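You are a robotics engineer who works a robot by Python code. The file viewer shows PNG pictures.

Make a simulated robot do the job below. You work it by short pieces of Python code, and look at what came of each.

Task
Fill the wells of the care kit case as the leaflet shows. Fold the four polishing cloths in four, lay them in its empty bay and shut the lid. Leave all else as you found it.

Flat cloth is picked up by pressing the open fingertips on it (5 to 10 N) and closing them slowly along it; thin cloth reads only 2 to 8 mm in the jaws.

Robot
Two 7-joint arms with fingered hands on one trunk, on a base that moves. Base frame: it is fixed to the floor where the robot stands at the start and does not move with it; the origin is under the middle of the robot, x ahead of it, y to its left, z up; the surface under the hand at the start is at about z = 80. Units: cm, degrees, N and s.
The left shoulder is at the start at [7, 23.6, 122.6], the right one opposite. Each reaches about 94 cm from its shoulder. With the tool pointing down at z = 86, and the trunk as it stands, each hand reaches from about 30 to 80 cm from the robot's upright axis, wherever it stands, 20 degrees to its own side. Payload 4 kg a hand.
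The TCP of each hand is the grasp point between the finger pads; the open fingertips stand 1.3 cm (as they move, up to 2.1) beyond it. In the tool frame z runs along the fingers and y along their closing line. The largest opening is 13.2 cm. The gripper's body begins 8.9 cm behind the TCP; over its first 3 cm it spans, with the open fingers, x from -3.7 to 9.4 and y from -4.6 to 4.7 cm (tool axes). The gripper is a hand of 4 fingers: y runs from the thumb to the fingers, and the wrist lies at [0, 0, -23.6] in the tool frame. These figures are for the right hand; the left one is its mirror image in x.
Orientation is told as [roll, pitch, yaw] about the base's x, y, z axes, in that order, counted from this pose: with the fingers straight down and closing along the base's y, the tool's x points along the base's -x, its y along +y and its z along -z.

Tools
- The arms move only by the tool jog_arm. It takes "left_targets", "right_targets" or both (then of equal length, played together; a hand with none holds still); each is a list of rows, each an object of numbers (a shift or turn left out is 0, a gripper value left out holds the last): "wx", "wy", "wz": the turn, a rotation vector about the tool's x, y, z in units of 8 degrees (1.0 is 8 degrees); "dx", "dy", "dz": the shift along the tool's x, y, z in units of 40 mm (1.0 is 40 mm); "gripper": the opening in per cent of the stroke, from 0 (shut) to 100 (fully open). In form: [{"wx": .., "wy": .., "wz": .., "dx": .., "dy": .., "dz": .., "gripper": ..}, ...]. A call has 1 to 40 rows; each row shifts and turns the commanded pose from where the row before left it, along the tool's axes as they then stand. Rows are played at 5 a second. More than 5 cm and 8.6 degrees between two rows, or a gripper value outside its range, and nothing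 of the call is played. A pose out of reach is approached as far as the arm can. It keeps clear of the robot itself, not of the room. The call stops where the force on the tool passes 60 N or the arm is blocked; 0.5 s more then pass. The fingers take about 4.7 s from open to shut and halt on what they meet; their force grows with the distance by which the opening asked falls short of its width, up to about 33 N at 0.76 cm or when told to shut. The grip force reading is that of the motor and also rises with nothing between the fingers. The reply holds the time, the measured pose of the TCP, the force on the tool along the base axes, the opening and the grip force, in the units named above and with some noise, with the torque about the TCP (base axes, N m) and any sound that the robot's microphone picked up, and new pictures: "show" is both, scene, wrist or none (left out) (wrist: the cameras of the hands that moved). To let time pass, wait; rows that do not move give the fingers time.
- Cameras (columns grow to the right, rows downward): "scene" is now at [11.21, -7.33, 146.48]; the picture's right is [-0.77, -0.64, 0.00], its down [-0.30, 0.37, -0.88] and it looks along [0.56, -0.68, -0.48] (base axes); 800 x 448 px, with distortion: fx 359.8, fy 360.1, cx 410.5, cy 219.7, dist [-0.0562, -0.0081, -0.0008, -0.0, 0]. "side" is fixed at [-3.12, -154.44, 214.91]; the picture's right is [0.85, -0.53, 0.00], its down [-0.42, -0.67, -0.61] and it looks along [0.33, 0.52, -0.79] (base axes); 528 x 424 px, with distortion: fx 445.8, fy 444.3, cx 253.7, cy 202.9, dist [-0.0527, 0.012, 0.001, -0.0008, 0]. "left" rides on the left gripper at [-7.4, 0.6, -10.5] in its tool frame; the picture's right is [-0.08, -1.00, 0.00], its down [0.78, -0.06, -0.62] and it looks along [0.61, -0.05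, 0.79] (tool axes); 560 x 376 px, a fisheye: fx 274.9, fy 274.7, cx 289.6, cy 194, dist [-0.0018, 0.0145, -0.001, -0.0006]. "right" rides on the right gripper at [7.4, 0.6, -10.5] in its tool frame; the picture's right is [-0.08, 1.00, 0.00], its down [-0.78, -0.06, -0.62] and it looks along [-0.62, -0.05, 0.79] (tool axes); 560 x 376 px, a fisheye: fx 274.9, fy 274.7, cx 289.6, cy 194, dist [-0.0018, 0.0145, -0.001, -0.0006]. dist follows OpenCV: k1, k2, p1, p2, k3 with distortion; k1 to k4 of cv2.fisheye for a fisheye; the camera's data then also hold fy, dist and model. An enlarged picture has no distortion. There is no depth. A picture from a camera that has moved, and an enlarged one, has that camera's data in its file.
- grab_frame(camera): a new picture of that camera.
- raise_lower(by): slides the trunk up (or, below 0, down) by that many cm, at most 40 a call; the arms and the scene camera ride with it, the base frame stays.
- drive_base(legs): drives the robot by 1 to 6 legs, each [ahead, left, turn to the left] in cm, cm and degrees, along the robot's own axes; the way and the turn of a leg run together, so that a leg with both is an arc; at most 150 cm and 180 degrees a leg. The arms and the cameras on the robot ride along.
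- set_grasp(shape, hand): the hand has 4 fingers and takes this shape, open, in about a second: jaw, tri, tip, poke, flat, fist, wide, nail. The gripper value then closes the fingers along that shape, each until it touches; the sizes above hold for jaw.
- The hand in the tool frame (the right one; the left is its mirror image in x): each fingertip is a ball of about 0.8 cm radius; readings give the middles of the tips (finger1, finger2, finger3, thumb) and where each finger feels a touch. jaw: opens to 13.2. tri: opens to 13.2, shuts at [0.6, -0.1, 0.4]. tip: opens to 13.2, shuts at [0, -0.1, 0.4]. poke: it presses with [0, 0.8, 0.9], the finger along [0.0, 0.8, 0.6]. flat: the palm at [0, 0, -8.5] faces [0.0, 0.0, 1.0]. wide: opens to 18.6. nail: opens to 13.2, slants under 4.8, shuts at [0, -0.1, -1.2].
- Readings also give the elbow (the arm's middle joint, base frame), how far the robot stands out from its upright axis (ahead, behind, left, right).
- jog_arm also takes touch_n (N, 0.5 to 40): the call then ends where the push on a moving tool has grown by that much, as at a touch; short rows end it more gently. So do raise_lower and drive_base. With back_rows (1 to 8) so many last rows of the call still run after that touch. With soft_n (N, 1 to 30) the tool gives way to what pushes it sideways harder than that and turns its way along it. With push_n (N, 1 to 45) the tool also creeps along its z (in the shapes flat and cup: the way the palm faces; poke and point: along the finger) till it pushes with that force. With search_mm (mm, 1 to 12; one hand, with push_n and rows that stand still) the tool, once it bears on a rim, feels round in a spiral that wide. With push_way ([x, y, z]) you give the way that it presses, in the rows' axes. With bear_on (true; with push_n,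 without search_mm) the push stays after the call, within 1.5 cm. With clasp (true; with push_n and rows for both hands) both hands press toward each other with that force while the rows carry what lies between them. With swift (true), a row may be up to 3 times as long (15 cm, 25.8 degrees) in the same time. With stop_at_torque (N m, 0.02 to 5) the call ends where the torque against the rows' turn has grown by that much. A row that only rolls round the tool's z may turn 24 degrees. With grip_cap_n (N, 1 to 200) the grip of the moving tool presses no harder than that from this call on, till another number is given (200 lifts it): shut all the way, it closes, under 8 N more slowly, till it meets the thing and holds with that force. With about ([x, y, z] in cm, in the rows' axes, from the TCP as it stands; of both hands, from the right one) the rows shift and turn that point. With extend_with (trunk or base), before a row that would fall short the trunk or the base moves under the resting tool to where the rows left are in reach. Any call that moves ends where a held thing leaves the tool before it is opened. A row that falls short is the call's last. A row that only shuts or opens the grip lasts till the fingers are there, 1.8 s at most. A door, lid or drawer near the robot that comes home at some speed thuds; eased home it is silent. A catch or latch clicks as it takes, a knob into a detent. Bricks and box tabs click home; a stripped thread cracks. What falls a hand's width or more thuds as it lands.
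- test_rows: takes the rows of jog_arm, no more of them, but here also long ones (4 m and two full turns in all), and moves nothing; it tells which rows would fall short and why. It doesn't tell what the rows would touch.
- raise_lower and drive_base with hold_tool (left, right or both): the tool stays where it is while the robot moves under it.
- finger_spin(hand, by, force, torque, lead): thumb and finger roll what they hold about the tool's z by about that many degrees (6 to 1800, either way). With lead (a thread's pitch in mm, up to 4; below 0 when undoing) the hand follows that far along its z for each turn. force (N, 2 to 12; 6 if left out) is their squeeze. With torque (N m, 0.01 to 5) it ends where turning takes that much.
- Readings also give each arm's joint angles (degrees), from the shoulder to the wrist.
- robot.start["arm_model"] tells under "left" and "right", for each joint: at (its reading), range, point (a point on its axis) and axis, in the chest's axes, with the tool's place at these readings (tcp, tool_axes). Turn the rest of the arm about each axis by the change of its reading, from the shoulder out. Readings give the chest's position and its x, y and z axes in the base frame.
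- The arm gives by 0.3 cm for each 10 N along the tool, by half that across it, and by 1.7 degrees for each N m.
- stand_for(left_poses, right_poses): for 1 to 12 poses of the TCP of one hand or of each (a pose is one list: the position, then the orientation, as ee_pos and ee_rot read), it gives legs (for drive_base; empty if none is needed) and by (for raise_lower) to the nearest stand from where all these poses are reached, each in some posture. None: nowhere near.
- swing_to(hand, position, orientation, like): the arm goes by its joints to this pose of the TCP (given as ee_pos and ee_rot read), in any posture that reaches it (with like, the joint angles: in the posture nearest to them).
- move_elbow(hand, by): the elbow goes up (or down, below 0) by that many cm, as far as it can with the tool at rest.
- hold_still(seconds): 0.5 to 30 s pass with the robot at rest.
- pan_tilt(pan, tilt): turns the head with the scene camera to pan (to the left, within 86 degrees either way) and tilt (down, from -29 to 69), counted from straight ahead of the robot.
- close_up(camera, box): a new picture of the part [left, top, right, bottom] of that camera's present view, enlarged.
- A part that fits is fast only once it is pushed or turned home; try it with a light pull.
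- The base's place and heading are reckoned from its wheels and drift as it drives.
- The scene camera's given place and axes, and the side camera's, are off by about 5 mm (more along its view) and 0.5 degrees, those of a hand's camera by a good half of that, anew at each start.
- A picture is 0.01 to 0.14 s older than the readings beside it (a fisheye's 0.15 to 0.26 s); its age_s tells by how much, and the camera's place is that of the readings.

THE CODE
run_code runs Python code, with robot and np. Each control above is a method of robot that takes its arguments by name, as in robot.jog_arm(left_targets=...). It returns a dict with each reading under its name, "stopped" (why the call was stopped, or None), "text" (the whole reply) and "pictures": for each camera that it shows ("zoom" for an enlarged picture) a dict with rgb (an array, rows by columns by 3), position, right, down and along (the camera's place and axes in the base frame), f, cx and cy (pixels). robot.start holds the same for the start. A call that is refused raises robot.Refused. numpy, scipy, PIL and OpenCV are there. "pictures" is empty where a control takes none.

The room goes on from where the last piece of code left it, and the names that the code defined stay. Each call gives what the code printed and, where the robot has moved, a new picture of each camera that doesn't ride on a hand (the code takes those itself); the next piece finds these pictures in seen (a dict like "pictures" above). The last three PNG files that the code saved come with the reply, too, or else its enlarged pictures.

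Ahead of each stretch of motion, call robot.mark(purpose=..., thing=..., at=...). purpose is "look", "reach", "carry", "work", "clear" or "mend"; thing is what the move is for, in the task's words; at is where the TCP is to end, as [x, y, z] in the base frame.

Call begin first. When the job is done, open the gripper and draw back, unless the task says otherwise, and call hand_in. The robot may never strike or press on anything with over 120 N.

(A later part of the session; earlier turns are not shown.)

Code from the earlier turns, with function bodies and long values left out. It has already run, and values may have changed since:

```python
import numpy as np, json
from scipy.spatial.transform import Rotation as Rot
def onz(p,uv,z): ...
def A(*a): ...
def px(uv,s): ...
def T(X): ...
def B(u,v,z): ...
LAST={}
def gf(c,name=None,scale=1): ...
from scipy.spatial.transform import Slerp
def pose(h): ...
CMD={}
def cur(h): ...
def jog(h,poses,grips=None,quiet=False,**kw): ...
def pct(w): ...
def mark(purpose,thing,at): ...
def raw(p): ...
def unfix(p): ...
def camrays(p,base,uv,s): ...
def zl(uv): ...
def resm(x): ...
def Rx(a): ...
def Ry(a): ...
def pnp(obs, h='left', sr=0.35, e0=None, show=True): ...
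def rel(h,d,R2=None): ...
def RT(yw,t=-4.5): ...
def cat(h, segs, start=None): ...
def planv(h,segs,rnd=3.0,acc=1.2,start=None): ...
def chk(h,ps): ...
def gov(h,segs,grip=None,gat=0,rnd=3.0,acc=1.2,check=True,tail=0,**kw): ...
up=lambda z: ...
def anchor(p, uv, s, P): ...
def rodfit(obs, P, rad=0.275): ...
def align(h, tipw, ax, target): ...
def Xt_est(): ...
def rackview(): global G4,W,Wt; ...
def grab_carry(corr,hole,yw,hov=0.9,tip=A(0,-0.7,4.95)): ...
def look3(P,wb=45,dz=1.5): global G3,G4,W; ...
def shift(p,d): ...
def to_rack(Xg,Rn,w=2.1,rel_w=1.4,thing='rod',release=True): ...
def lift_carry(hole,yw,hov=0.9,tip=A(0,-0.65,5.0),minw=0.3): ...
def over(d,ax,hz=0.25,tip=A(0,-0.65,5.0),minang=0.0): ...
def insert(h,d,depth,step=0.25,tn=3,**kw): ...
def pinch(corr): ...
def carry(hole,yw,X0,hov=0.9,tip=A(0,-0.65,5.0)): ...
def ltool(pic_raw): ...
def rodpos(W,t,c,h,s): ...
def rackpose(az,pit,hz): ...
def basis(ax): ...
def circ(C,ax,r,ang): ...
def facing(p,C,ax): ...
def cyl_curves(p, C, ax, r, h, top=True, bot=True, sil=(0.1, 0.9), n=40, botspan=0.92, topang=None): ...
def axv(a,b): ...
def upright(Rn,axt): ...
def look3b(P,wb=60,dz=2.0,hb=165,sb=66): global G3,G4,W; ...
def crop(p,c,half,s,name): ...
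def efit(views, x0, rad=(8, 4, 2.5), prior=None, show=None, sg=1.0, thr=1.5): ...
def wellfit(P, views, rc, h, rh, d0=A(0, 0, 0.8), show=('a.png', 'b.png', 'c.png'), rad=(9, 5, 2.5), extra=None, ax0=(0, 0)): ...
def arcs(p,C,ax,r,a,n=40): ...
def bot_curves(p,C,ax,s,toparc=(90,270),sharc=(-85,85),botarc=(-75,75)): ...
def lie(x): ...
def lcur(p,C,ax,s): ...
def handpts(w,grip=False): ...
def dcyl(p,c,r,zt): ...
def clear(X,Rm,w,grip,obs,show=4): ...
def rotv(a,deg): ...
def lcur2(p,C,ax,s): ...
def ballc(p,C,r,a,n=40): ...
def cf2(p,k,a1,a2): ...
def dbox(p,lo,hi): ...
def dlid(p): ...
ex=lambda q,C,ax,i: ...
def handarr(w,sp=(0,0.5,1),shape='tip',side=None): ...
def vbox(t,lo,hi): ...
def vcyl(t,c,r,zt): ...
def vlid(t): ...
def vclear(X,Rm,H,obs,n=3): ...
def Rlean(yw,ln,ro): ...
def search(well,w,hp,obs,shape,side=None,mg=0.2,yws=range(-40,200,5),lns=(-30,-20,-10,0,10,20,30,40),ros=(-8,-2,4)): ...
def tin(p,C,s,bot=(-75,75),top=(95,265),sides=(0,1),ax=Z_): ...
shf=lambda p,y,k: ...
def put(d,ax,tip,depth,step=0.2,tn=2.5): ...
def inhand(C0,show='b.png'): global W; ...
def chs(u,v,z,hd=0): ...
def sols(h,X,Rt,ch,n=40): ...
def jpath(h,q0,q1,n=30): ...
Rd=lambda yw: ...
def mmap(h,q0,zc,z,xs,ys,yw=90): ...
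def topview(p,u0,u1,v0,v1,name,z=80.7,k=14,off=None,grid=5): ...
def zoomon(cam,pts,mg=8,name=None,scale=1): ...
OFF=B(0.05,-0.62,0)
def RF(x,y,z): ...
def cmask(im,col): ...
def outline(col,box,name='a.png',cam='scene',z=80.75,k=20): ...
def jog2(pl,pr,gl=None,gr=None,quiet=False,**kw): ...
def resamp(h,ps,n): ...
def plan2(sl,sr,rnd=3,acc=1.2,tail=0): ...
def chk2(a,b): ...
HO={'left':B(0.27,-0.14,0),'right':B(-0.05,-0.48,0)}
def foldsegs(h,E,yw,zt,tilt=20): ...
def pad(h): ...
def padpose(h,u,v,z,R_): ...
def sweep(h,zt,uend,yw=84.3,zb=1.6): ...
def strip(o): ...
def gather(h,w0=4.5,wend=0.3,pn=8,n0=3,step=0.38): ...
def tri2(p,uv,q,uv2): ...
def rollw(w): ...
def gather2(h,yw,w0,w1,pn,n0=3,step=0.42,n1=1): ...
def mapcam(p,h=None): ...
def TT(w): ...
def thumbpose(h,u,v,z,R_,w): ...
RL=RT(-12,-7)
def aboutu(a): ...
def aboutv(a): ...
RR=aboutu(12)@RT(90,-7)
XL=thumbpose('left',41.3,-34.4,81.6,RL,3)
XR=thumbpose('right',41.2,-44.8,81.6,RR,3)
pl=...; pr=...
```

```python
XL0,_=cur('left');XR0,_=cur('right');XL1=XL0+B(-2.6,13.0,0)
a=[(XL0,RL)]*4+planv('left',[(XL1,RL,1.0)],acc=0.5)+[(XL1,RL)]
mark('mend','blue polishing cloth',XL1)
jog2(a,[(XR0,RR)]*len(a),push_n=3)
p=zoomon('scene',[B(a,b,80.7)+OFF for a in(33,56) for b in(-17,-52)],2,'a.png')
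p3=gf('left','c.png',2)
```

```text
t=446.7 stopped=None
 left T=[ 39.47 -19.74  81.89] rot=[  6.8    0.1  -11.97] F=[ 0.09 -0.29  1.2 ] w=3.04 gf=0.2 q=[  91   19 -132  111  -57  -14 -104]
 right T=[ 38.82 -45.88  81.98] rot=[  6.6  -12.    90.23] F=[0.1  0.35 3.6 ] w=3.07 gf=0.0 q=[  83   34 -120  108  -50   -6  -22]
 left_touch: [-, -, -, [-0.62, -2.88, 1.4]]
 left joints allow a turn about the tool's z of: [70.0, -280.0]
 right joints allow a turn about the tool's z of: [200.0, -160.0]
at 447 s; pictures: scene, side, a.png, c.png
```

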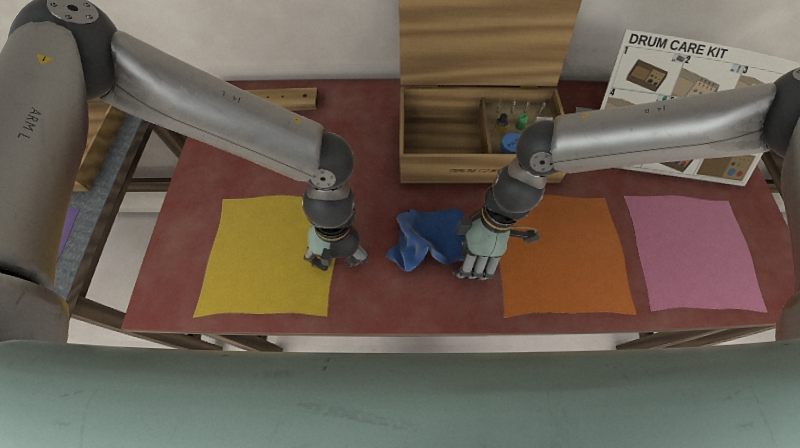

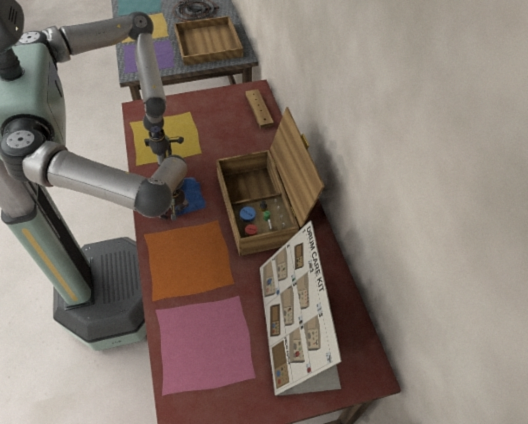

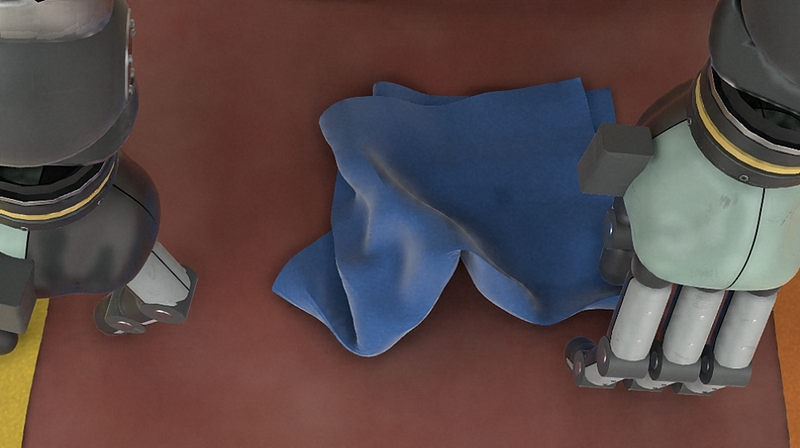

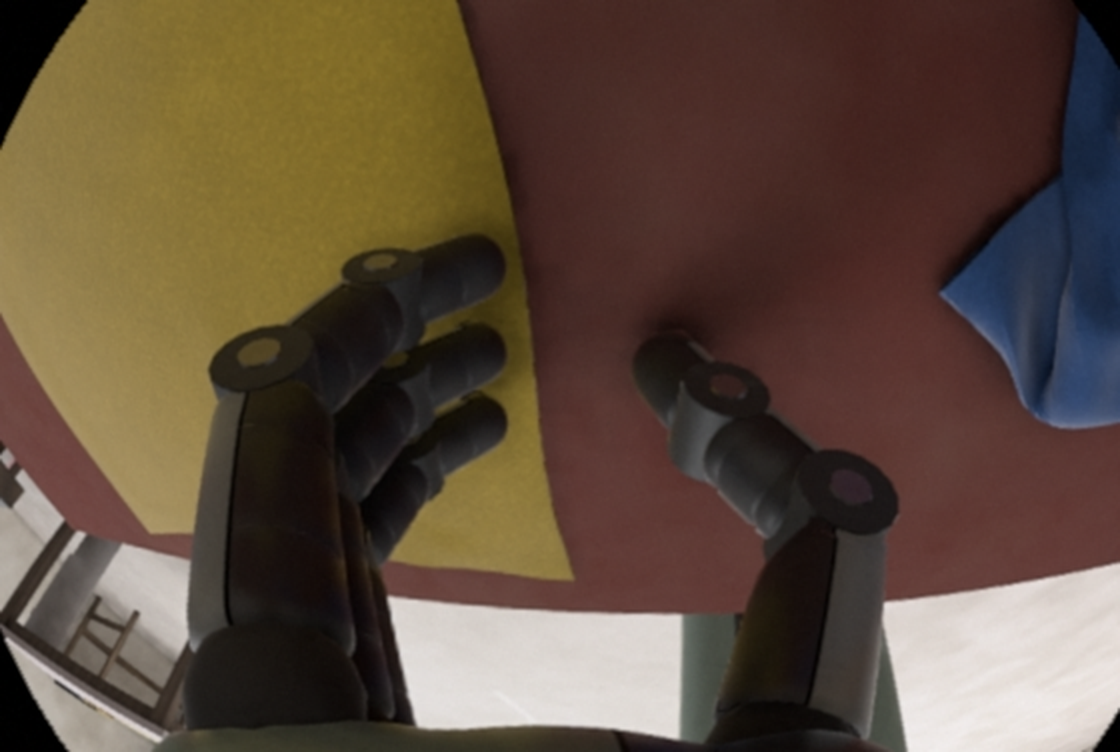

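```python
q=zoomon('scene',[B(a,b,c)+OFF for a in(35,53) for b in(-27,-47) for c in(81,)],1)
im=topview(q,35,53,-47,-27,'a.png',z=81.1,k=45,grid=2)
pl3=mapcam(p3,'left');pc=mapcam(p)
for n,a,b in(('NL',(940,293),(272,290)),('notch',(1060,178),(331,232))):
    P,e=tri2(pl3,px(a,2),pc,b);print(n,T(P),round(e,2))
```

```text
NL [ 40.28 -28.54  80.85] 0.13
notch [ 43.62 -31.53  80.94] 0.5
at 447 s; pictures: a.png
```

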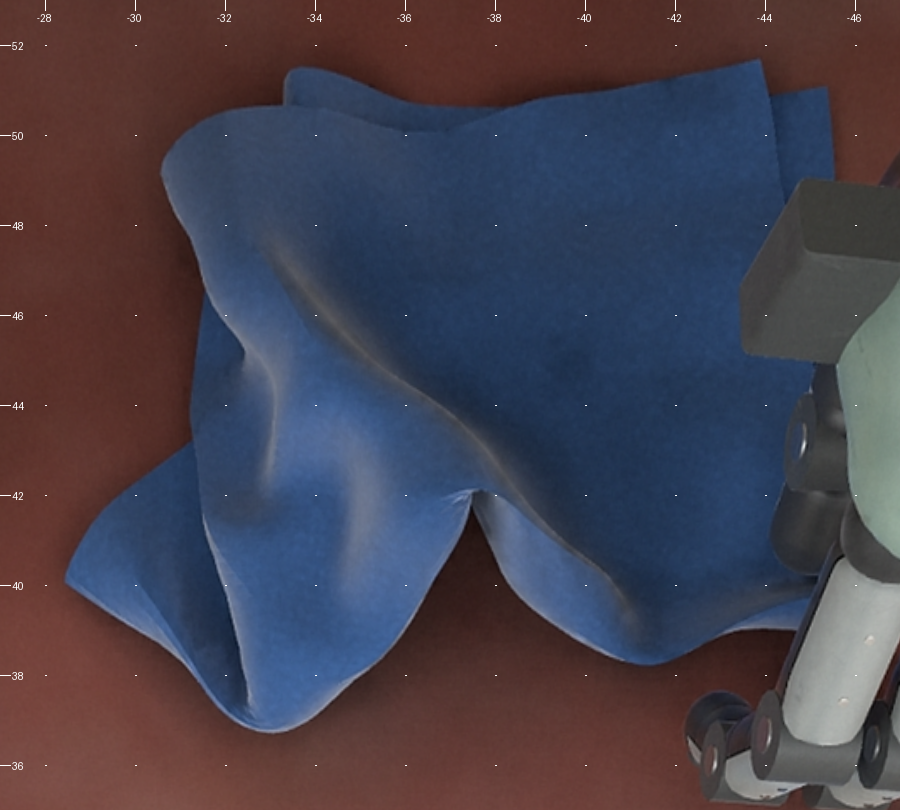

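```python
CMD.clear();X,_=pose('left');XL=thumbpose('left',40.1,-30.7,81.6,RL,3)
mark('mend','blue polishing cloth',XL)
gov('left',[(X+up(2.0)+B(0.3,-1.5,0),RL,1.8),(XL+B(0,0.9,1.9),RL,1.8),(XL+B(0,0.1,0.7),RL,0.9),(XL,RL,0.7)],rnd=1.0,tail=1)
q=zoomon('scene',[B(a,b,c)+OFF for a in(36,46) for b in(-25,-38) for c in(81,)],1,'a.png')
```

```text
t=448.7 stopped=None
 left T=[ 40.92 -29.11  82.33] rot=[  6.9   -0.2  -11.97] F=[0.29 0.41 0.5 ] w=3.07 gf=0.1 q=[  86    7 -123  100  -64  -10  -99]
 left joints allow a turn about the tool's z of: [80.0, -280.0]
at 449 s; pictures: scene, side, a.png
```

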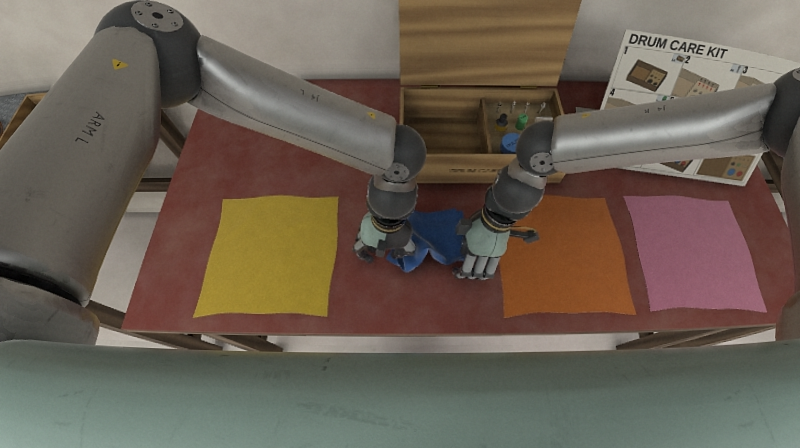

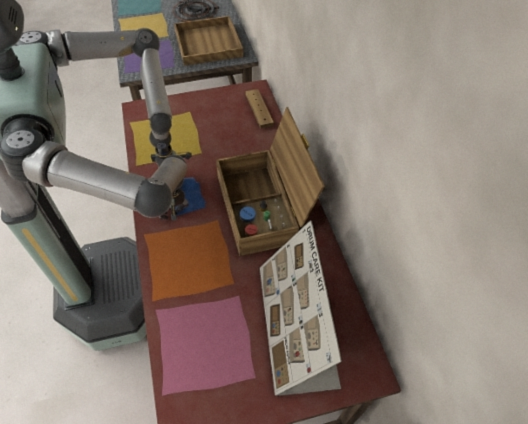

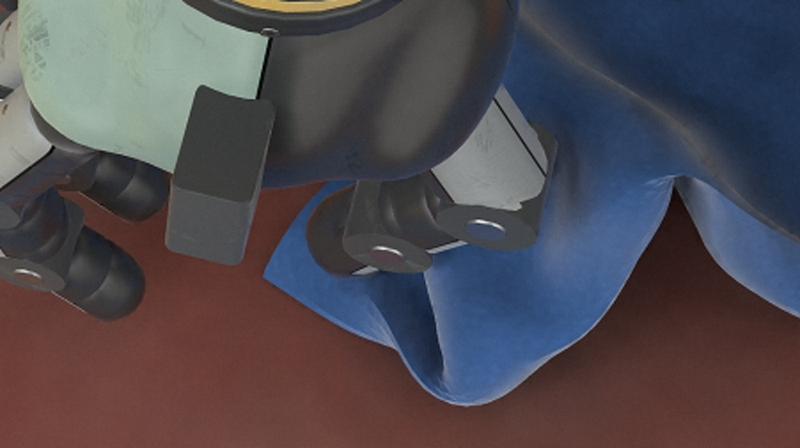

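```python
XL0,_=cur('left');XL1=XL0+B(-0.8,9.0,0)
a=[(XL0,RL)]*4+planv('left',[(XL1,RL,0.8)],acc=0.4)+[(XL1,RL)]
mark('mend','blue polishing cloth',XL1)
jog('left',a,push_n=4);print(T(A(*LAST['right_force'])))
p=zoomon('scene',[B(a,b,80.7)+OFF for a in(33,56) for b in(-17,-52)],2,'a.png')
p3=gf('left','c.png',2)
```

```text
t=452.7 stopped=None
 left T=[ 40.17 -20.11  82.05] rot=[  6.7   -0.3  -11.97] F=[-0.11 -0.98  2.4 ] w=2.94 gf=0.1 q=[  88   21 -128  110  -60  -16 -105]
 left joints allow a turn about the tool's z of: [70.0, -280.0]
[-0.15  0.79  4.6 ]
at 453 s; pictures: scene, side, a.png, c.png
```

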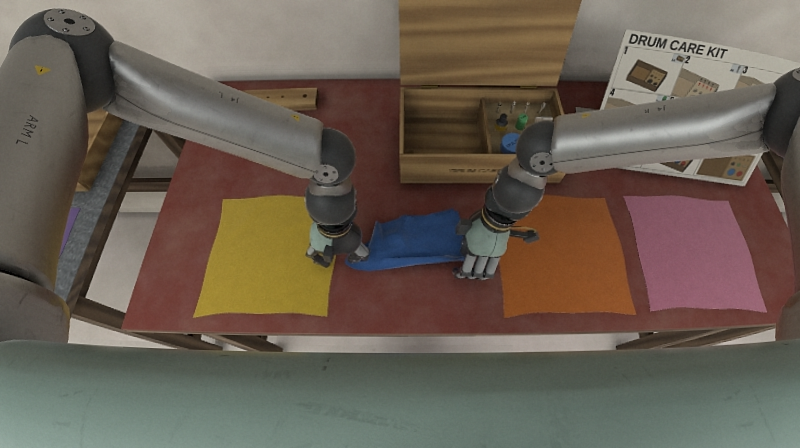

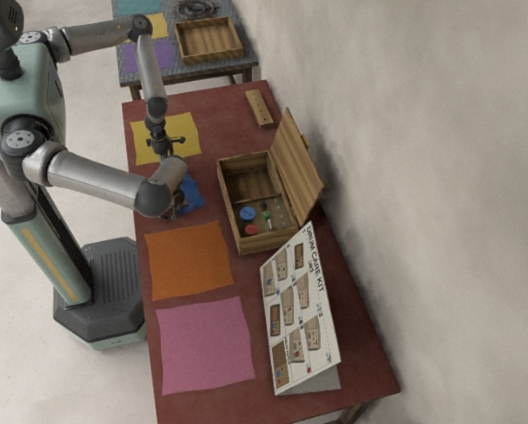

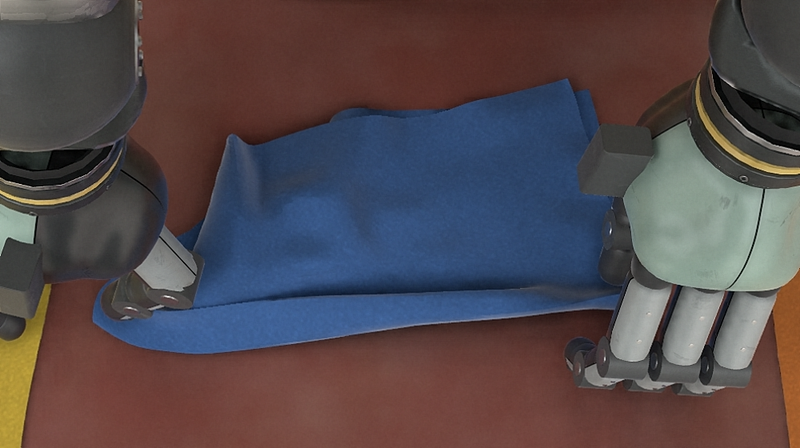

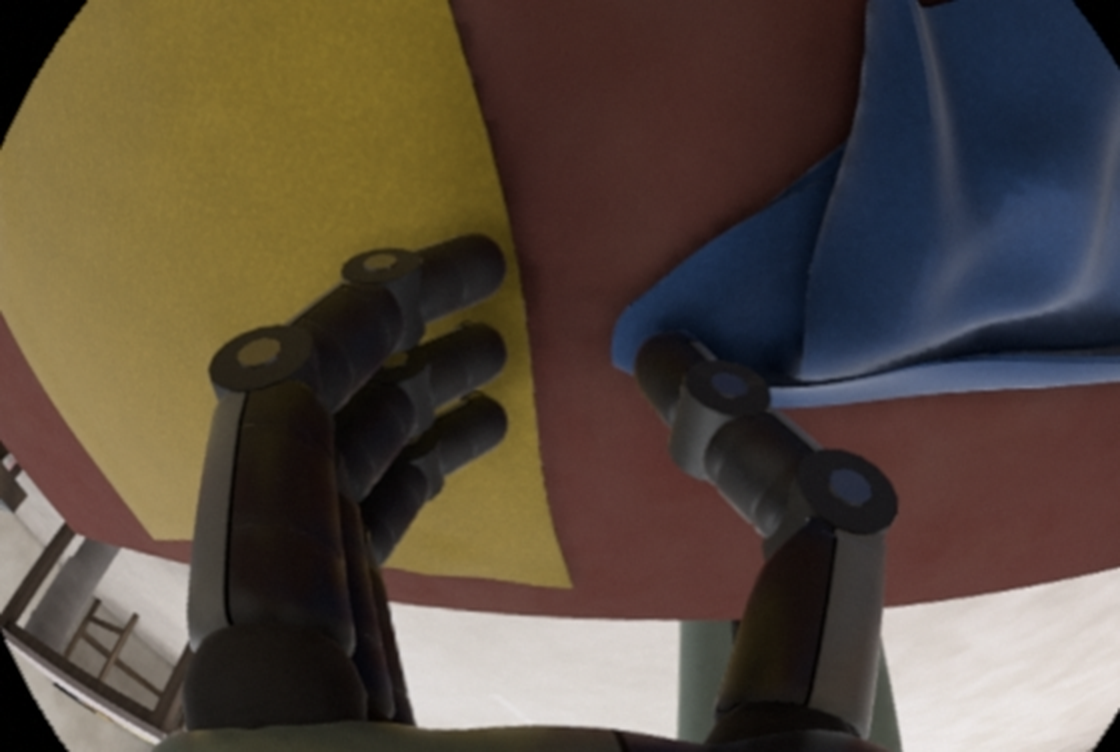

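```python
CMD.clear();XL0,RL0=pose('left');XR0,RR0=pose('right')
ywS=94.0;RL2=RT(ywS,-2);RR2=RT(ywS,-2)
TL0=XL0+RL0@TT(3);TL1=B(40.0,-23.2,83.3)+OFF+HO['left']
def slerp(Ra,Rb,f): return Slerp([0,1],Rot.from_matrix(np.array([Ra,Rb])))(f).as_matrix()
sl=[]
for f,z in((0.05,1.6),(0.35,2.0),(0.7,2.0),(1,2.0)):
    R_=slerp(RL0,RL2,f);P=TL0+(TL1-TL0)*f;P[2]=81.3+z;sl.append((P-R_@TT(3.5),R_,4.2))
XRh=thumbpose('right',42.0,-44.2,83.3,RR2,3.5)
pl,pr=plan2(sl,[(XR0+up(1.5),RR0,1.0),(XRh,RR2,1.0)],rnd=1.5,tail=2);print(len(pl),chk2(pl,pr))
mark('mend','blue polishing cloth',sl[-1][0])
jog2(pl,pr,[None,None,pct(3.5)]+[None]*(len(pl)-3))
p=zoomon('scene',[B(a,b,80.7)+OFF for a in(33,56) for b in(-17,-52)],2,'a.png')
p3=gf('left','b.png',2);p4=gf('right','c.png',2)
```

```text
20 True
t=457.0 stopped=None
 left T=[ 37.68 -24.04  83.65] rot=[ 2.3  -0.2  93.93] F=[-0.37  0.51  0.8 ] w=3.52 gf=0.1 q=[  79   27 -112  112  -69  -16   -3]
 right T=[ 39.38 -45.49  83.71] rot=[ 2.4   0.2  94.13] F=[0.2  0.38 0.  ] w=3.42 gf=0.1 q=[  86   24 -120  110  -61  -11  -11]
 left joints allow a turn about the tool's z of: [180.0, -180.0]
 right joints allow a turn about the tool's z of: [190.0, -170.0]
at 457 s; pictures: scene, side, a.png, b.png, c.png
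```

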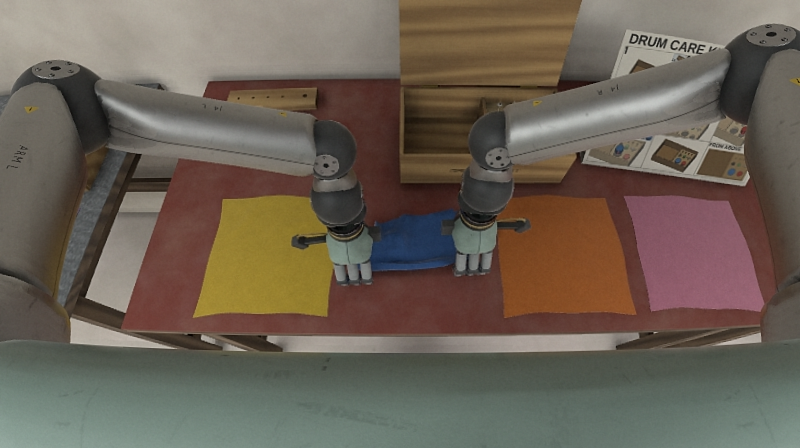

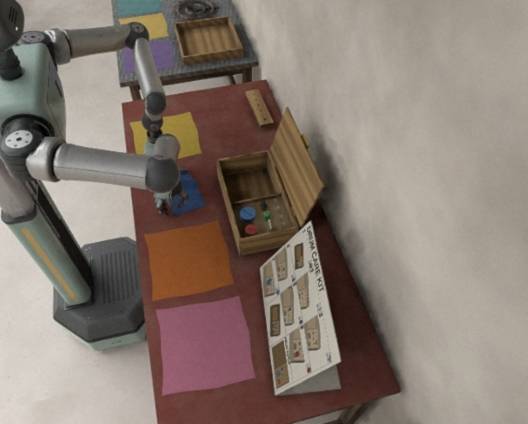

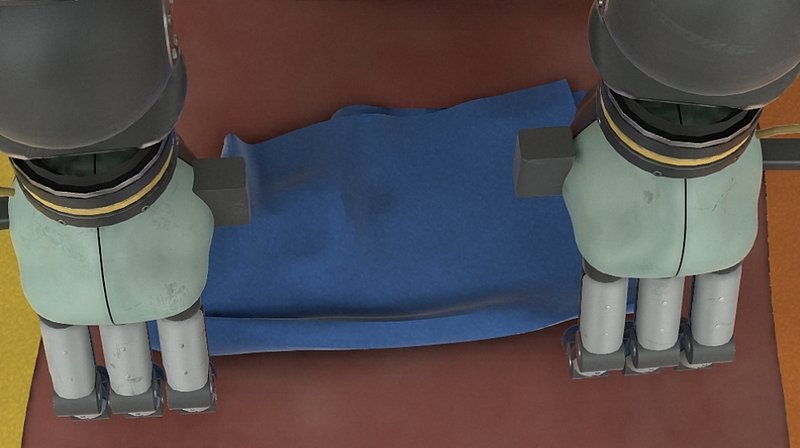

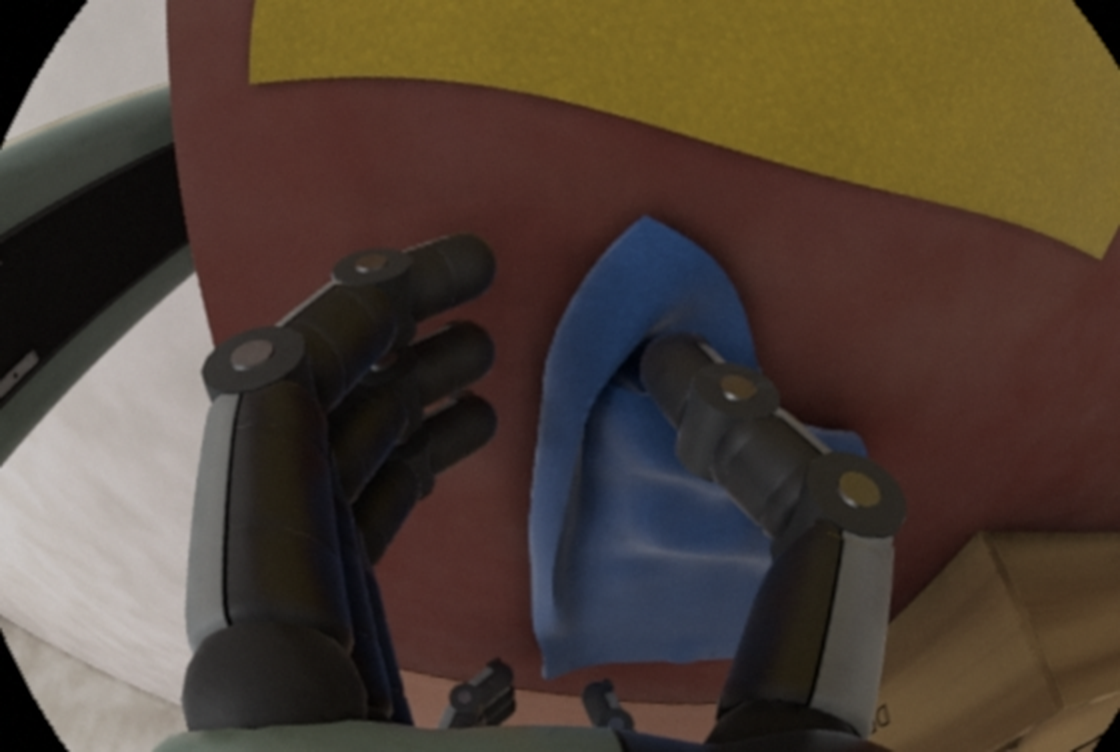

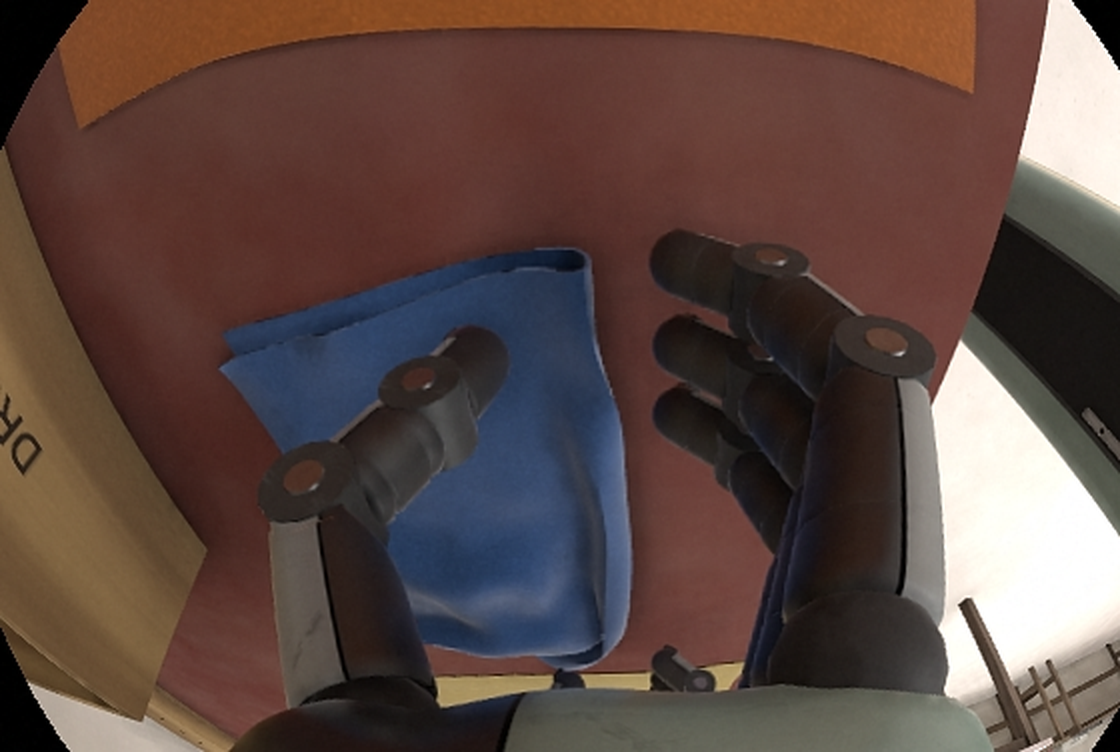

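```python
for n,uv in dict(tip=(646,216),e1=(580,285),e2=(548,355),e3=(535,470),l1=(720,265),l2=(750,325),l3=(757,368),pl0=(650,330),pl1=(610,378),pl2=(585,430)).items(): print(n,T(onz(p3,px(uv,2),80.9)))
XL0,RL0=cur('left');print('thumb',T(XL0+RL0@TT(3.5)))
for n,uv in dict(c=(592,255),e2=(598,350),e3=(620,420),s1=(450,283),s2=(450,268)).items(): print(n,T(onz(p4,px(uv,2),80.9)))
XR0,RR0=cur('right');print('thumb',T(XR0+RR0@TT(3.5)))
```

```text
tip [ 39.09 -20.87  80.9 ]
e1 [ 37.75 -23.12  80.9 ]
e2 [ 37.17 -25.54  80.9 ]
e3 [ 37.27 -30.45  80.9 ]
l1 [ 41.31 -21.83  80.9 ]
l2 [ 42.7  -23.47  80.9 ]
l3 [ 43.42 -24.87  80.9 ]
pl0 [ 39.91 -24.18  80.9 ]
pl1 [ 39.1  -26.04  80.9 ]
pl2 [ 38.69 -28.26  80.9 ]
thumb [ 40.32 -23.96  83.3 ]
c [ 38.88 -47.23  80.9 ]
e2 [ 38.71 -44.12  80.9 ]
e3 [ 37.97 -41.3   80.9 ]
s1 [ 42.83 -46.59  80.9 ]
s2 [ 42.77 -47.05  80.9 ]
thumb [ 42.  -45.3  83.3]
at 457 s; pictures: none, as the robot has not moved
```

```python
R2=RT(ywS,-0.8)
XL=B(40.8,-23.1,81.45)-R2@TT(3.5);XR=B(42.0,-45.0,81.4)-R2@TT(3.5)
pl,pr=plan2([(XL+up(0.9),R2,1.0),(XL,R2,0.7)],[(XR+up(0.9),R2,1.0),(XR,R2,0.7)],rnd=0.7)
mark('mend','blue polishing cloth',XL)
jog2(pl,pr)
n=14
jog2([(XL,R2)]*n,[(XR,R2)]*n,[None,None,0]+[None]*(n-3),push_n=2.5,grip_cap_n=3);print(LAST['left_fingertips'],LAST['right_fingertips'])
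p3=gf('left','b.png',2);p4=gf('right','c.png',2)
```

```text
t=458.2 stopped=None
 left T=[ 38.11 -23.19  81.79] rot=[ 0.9  -0.2  93.93] F=[0.04 0.85 1.9 ] w=3.52 gf=0.1 q=[  77   28 -113  110  -66  -19   -5]
 right T=[ 39.31 -45.24  81.8 ] rot=[ 1.2   0.3  94.13] F=[0.48 0.15 2.6 ] w=3.46 gf=0.1 q=[  84   23 -121  108  -60  -14  -12]
 left joints allow a turn about the tool's z of: [180.0, -180.0]
 right joints allow a turn about the tool's z of: [190.0, -170.0]
t=463.0 stopped=None
 left T=[ 38.1  -23.21  81.87] rot=[ 0.9  -0.2  93.83] F=[0.03 0.22 2.5 ] w=0.0 gf=3.4 q=[  77   28 -113  110  -67  -19   -5]
 right T=[ 39.28 -45.19  81.77] rot=[ 1.3   0.2  94.13] F=[-0.1  -0.03  2.2 ] w=0.19 gf=3.2 q=[  84   23 -121  108  -60  -14  -12]
 left joints allow a turn about the tool's z of: [180.0, -180.0]
 right joints allow a turn about the tool's z of: [190.0, -170.0]
[[-2.29, -0.06, 0.44], [0.03, 0.79, 0.69], [2.38, 0.14, 0.53], [0.05, -0.87, 0.37]] [[2.31, 0.32, 0.48], [0.0, 1.09, 0.75], [-2.33, 0.1, 0.44], [-0.07, -1.53, 0.32]]
at 464 s; pictures: scene, side, b.png, c.png
```

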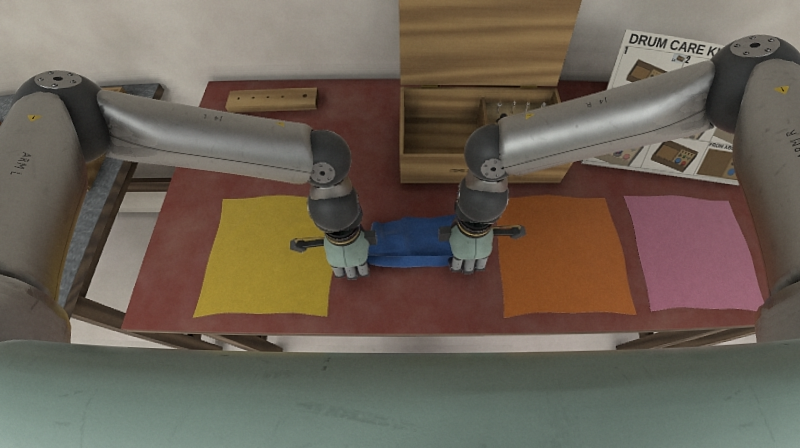

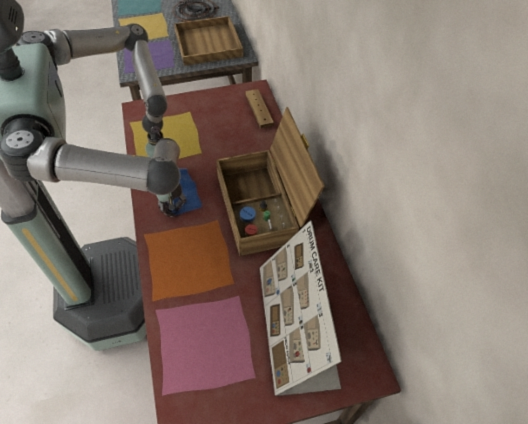

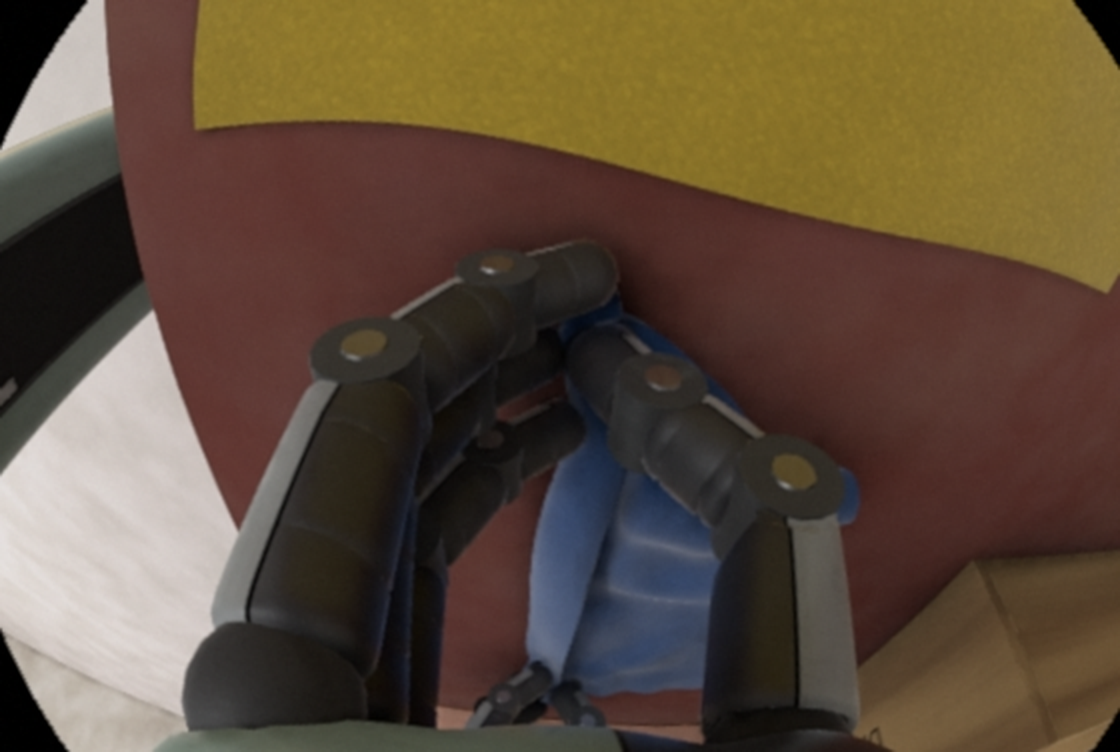

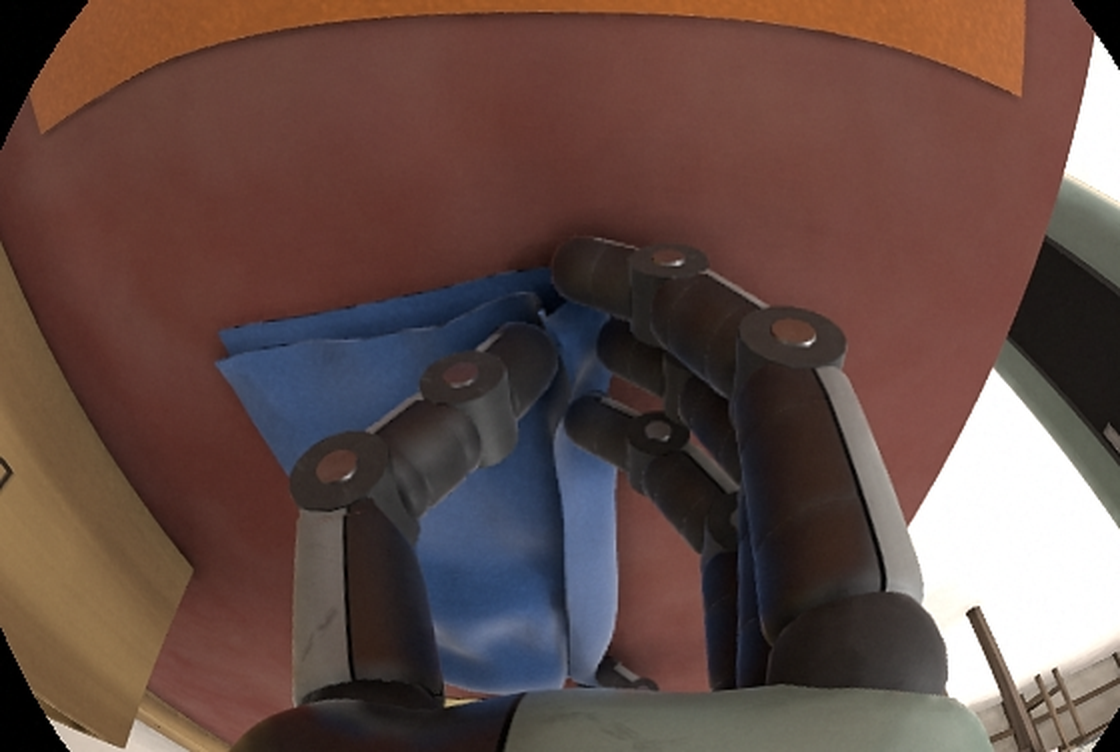

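```python
CMD.clear();XL0,RL0=pose('left');XR0,RR0=pose('right')
d=B(1.0,0,5.0);pl,pr=plan2([(XL0+d,R2,1.0)],[(XR0+d,R2,1.0)],acc=0.5,tail=2)
mark('mend','blue polishing cloth',XL0+d)
jog2(pl,pr);print(LAST['left_fingertips'],LAST['right_fingertips'])
p=zoomon('scene',[B(a,b,80.7)+OFF for a in(33,56) for b in(-17,-52)],2,'a.png')
p3=gf('left','b.png',2);p4=gf('right','c.png',2)
```

```text
t=465.7 stopped=None
 left T=[ 39.11 -23.15  86.86] rot=[ 1.   -0.2  93.83] F=[-0.54 -0.28 -0.1 ] w=0.0 gf=3.0 q=[  82   29 -109  114  -72  -14   -2]
 right T=[ 40.34 -45.21  86.69] rot=[ 0.9  -0.2  94.13] F=[0.35 0.22 0.1 ] w=0.13 gf=3.2 q=[  89   25 -118  112  -64  -10  -10]
 left joints allow a turn about the tool's z of: [180.0, -170.0]
 right joints allow a turn about the tool's z of: [180.0, -170.0]
[[-2.29, -0.06, 0.44], [0.03, 0.79, 0.69], [2.38, 0.14, 0.53], [0.05, -0.87, 0.37]] [[2.31, 0.32, 0.48], [0.0, 1.09, 0.75], [-2.31, 0.02, 0.53], [-0.07, -1.53, 0.32]]
at 467 s; pictures: scene, side, a.png, b.png, c.png
```

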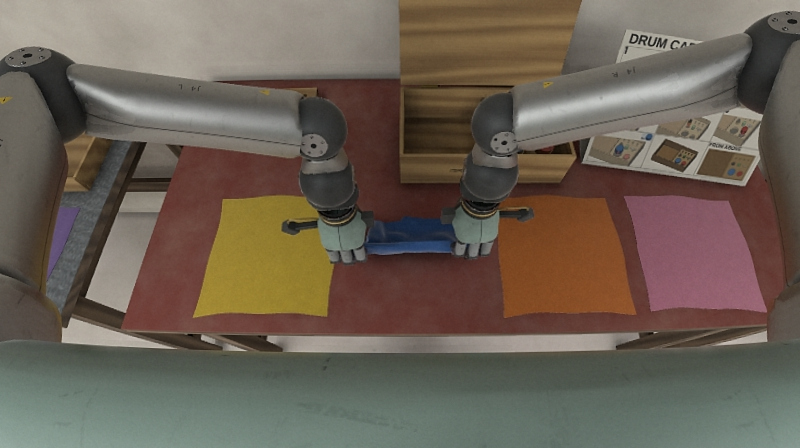

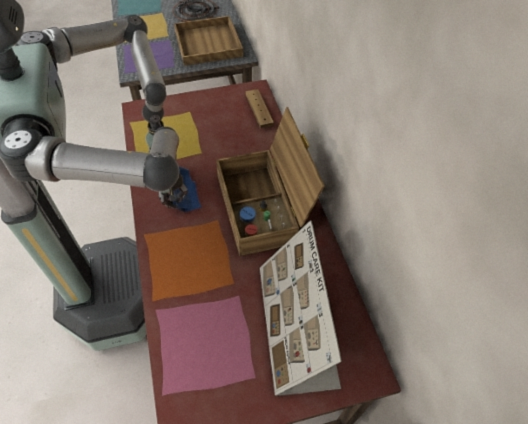

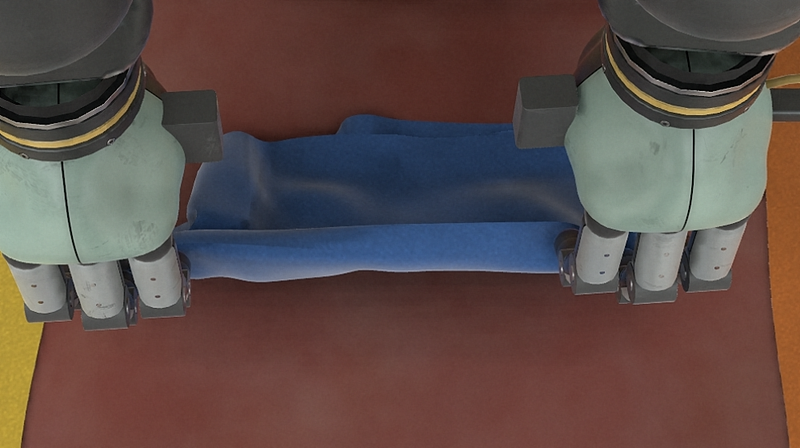

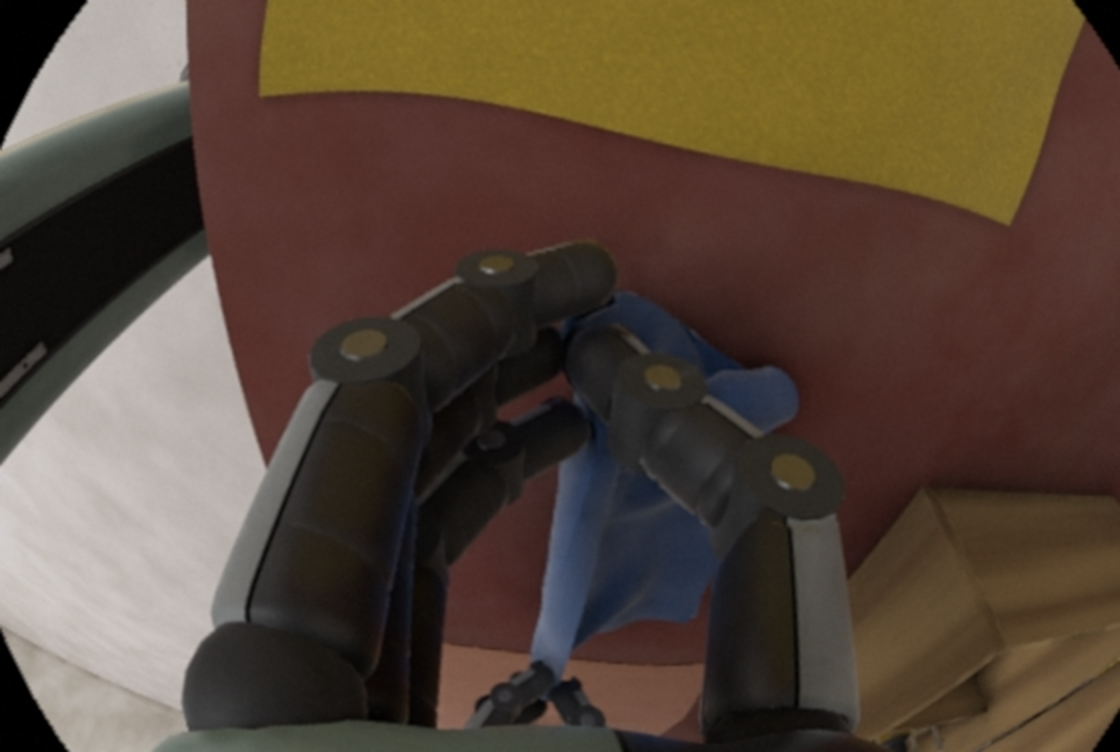

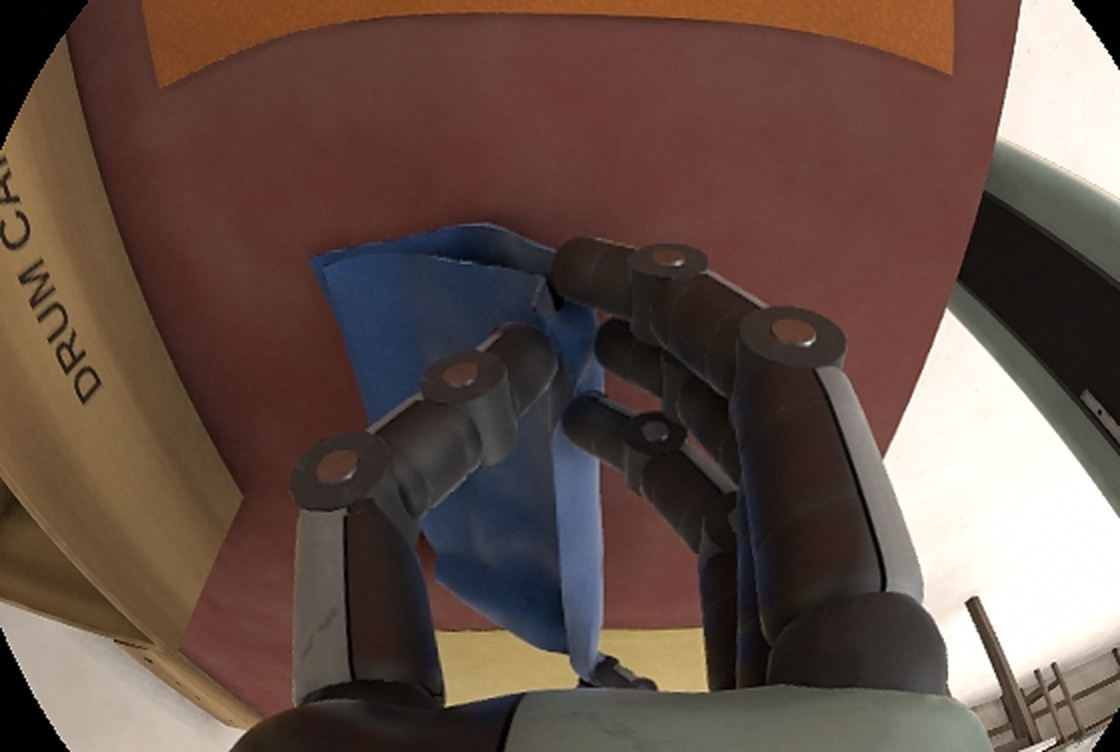

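```python
XL0,_=cur('left');XR0,_=cur('right')
d=B(7.0,0,10.0);pl,pr=plan2([(XL0+d+B(0,0.1,0),R2,1.8)],[(XR0+d,R2,1.8)],acc=0.7,tail=3)
mark('mend','blue polishing cloth',XL0+d)
jog2(pl,pr)
p=zoomon('scene',[B(a,b,c)+OFF for a in(42,54) for b in(-17,-52) for c in(80.7,97)],2,'a.png')
p2=zoomon('side',[B(a,b,c) for a in(42,54) for b in(-20,-50) for c in (80.7,97)],2,'b.png',2)
p3=gf('left','c.png',2)
```

```text
t=469.2 stopped=None
 left T=[ 46.14 -23.12  96.87] rot=[ 1.    0.   94.33] F=[-0.54 -0.28  0.3 ] w=0.0 gf=3.1 q=[ 102   27 -114  110  -69    4   -4]
 right T=[ 47.25 -45.2   96.76] rot=[ 0.9  -0.3  94.13] F=[-0.28  0.54  0.  ] w=0.13 gf=2.7 q=[ 100   26 -112  107  -71    4  -14]
 left joints allow a turn about the tool's z of: [180.0, -180.0]
 right joints allow a turn about the tool's z of: [190.0, -170.0]
at 471 s; pictures: scene, side, a.png, b.png, c.png
```

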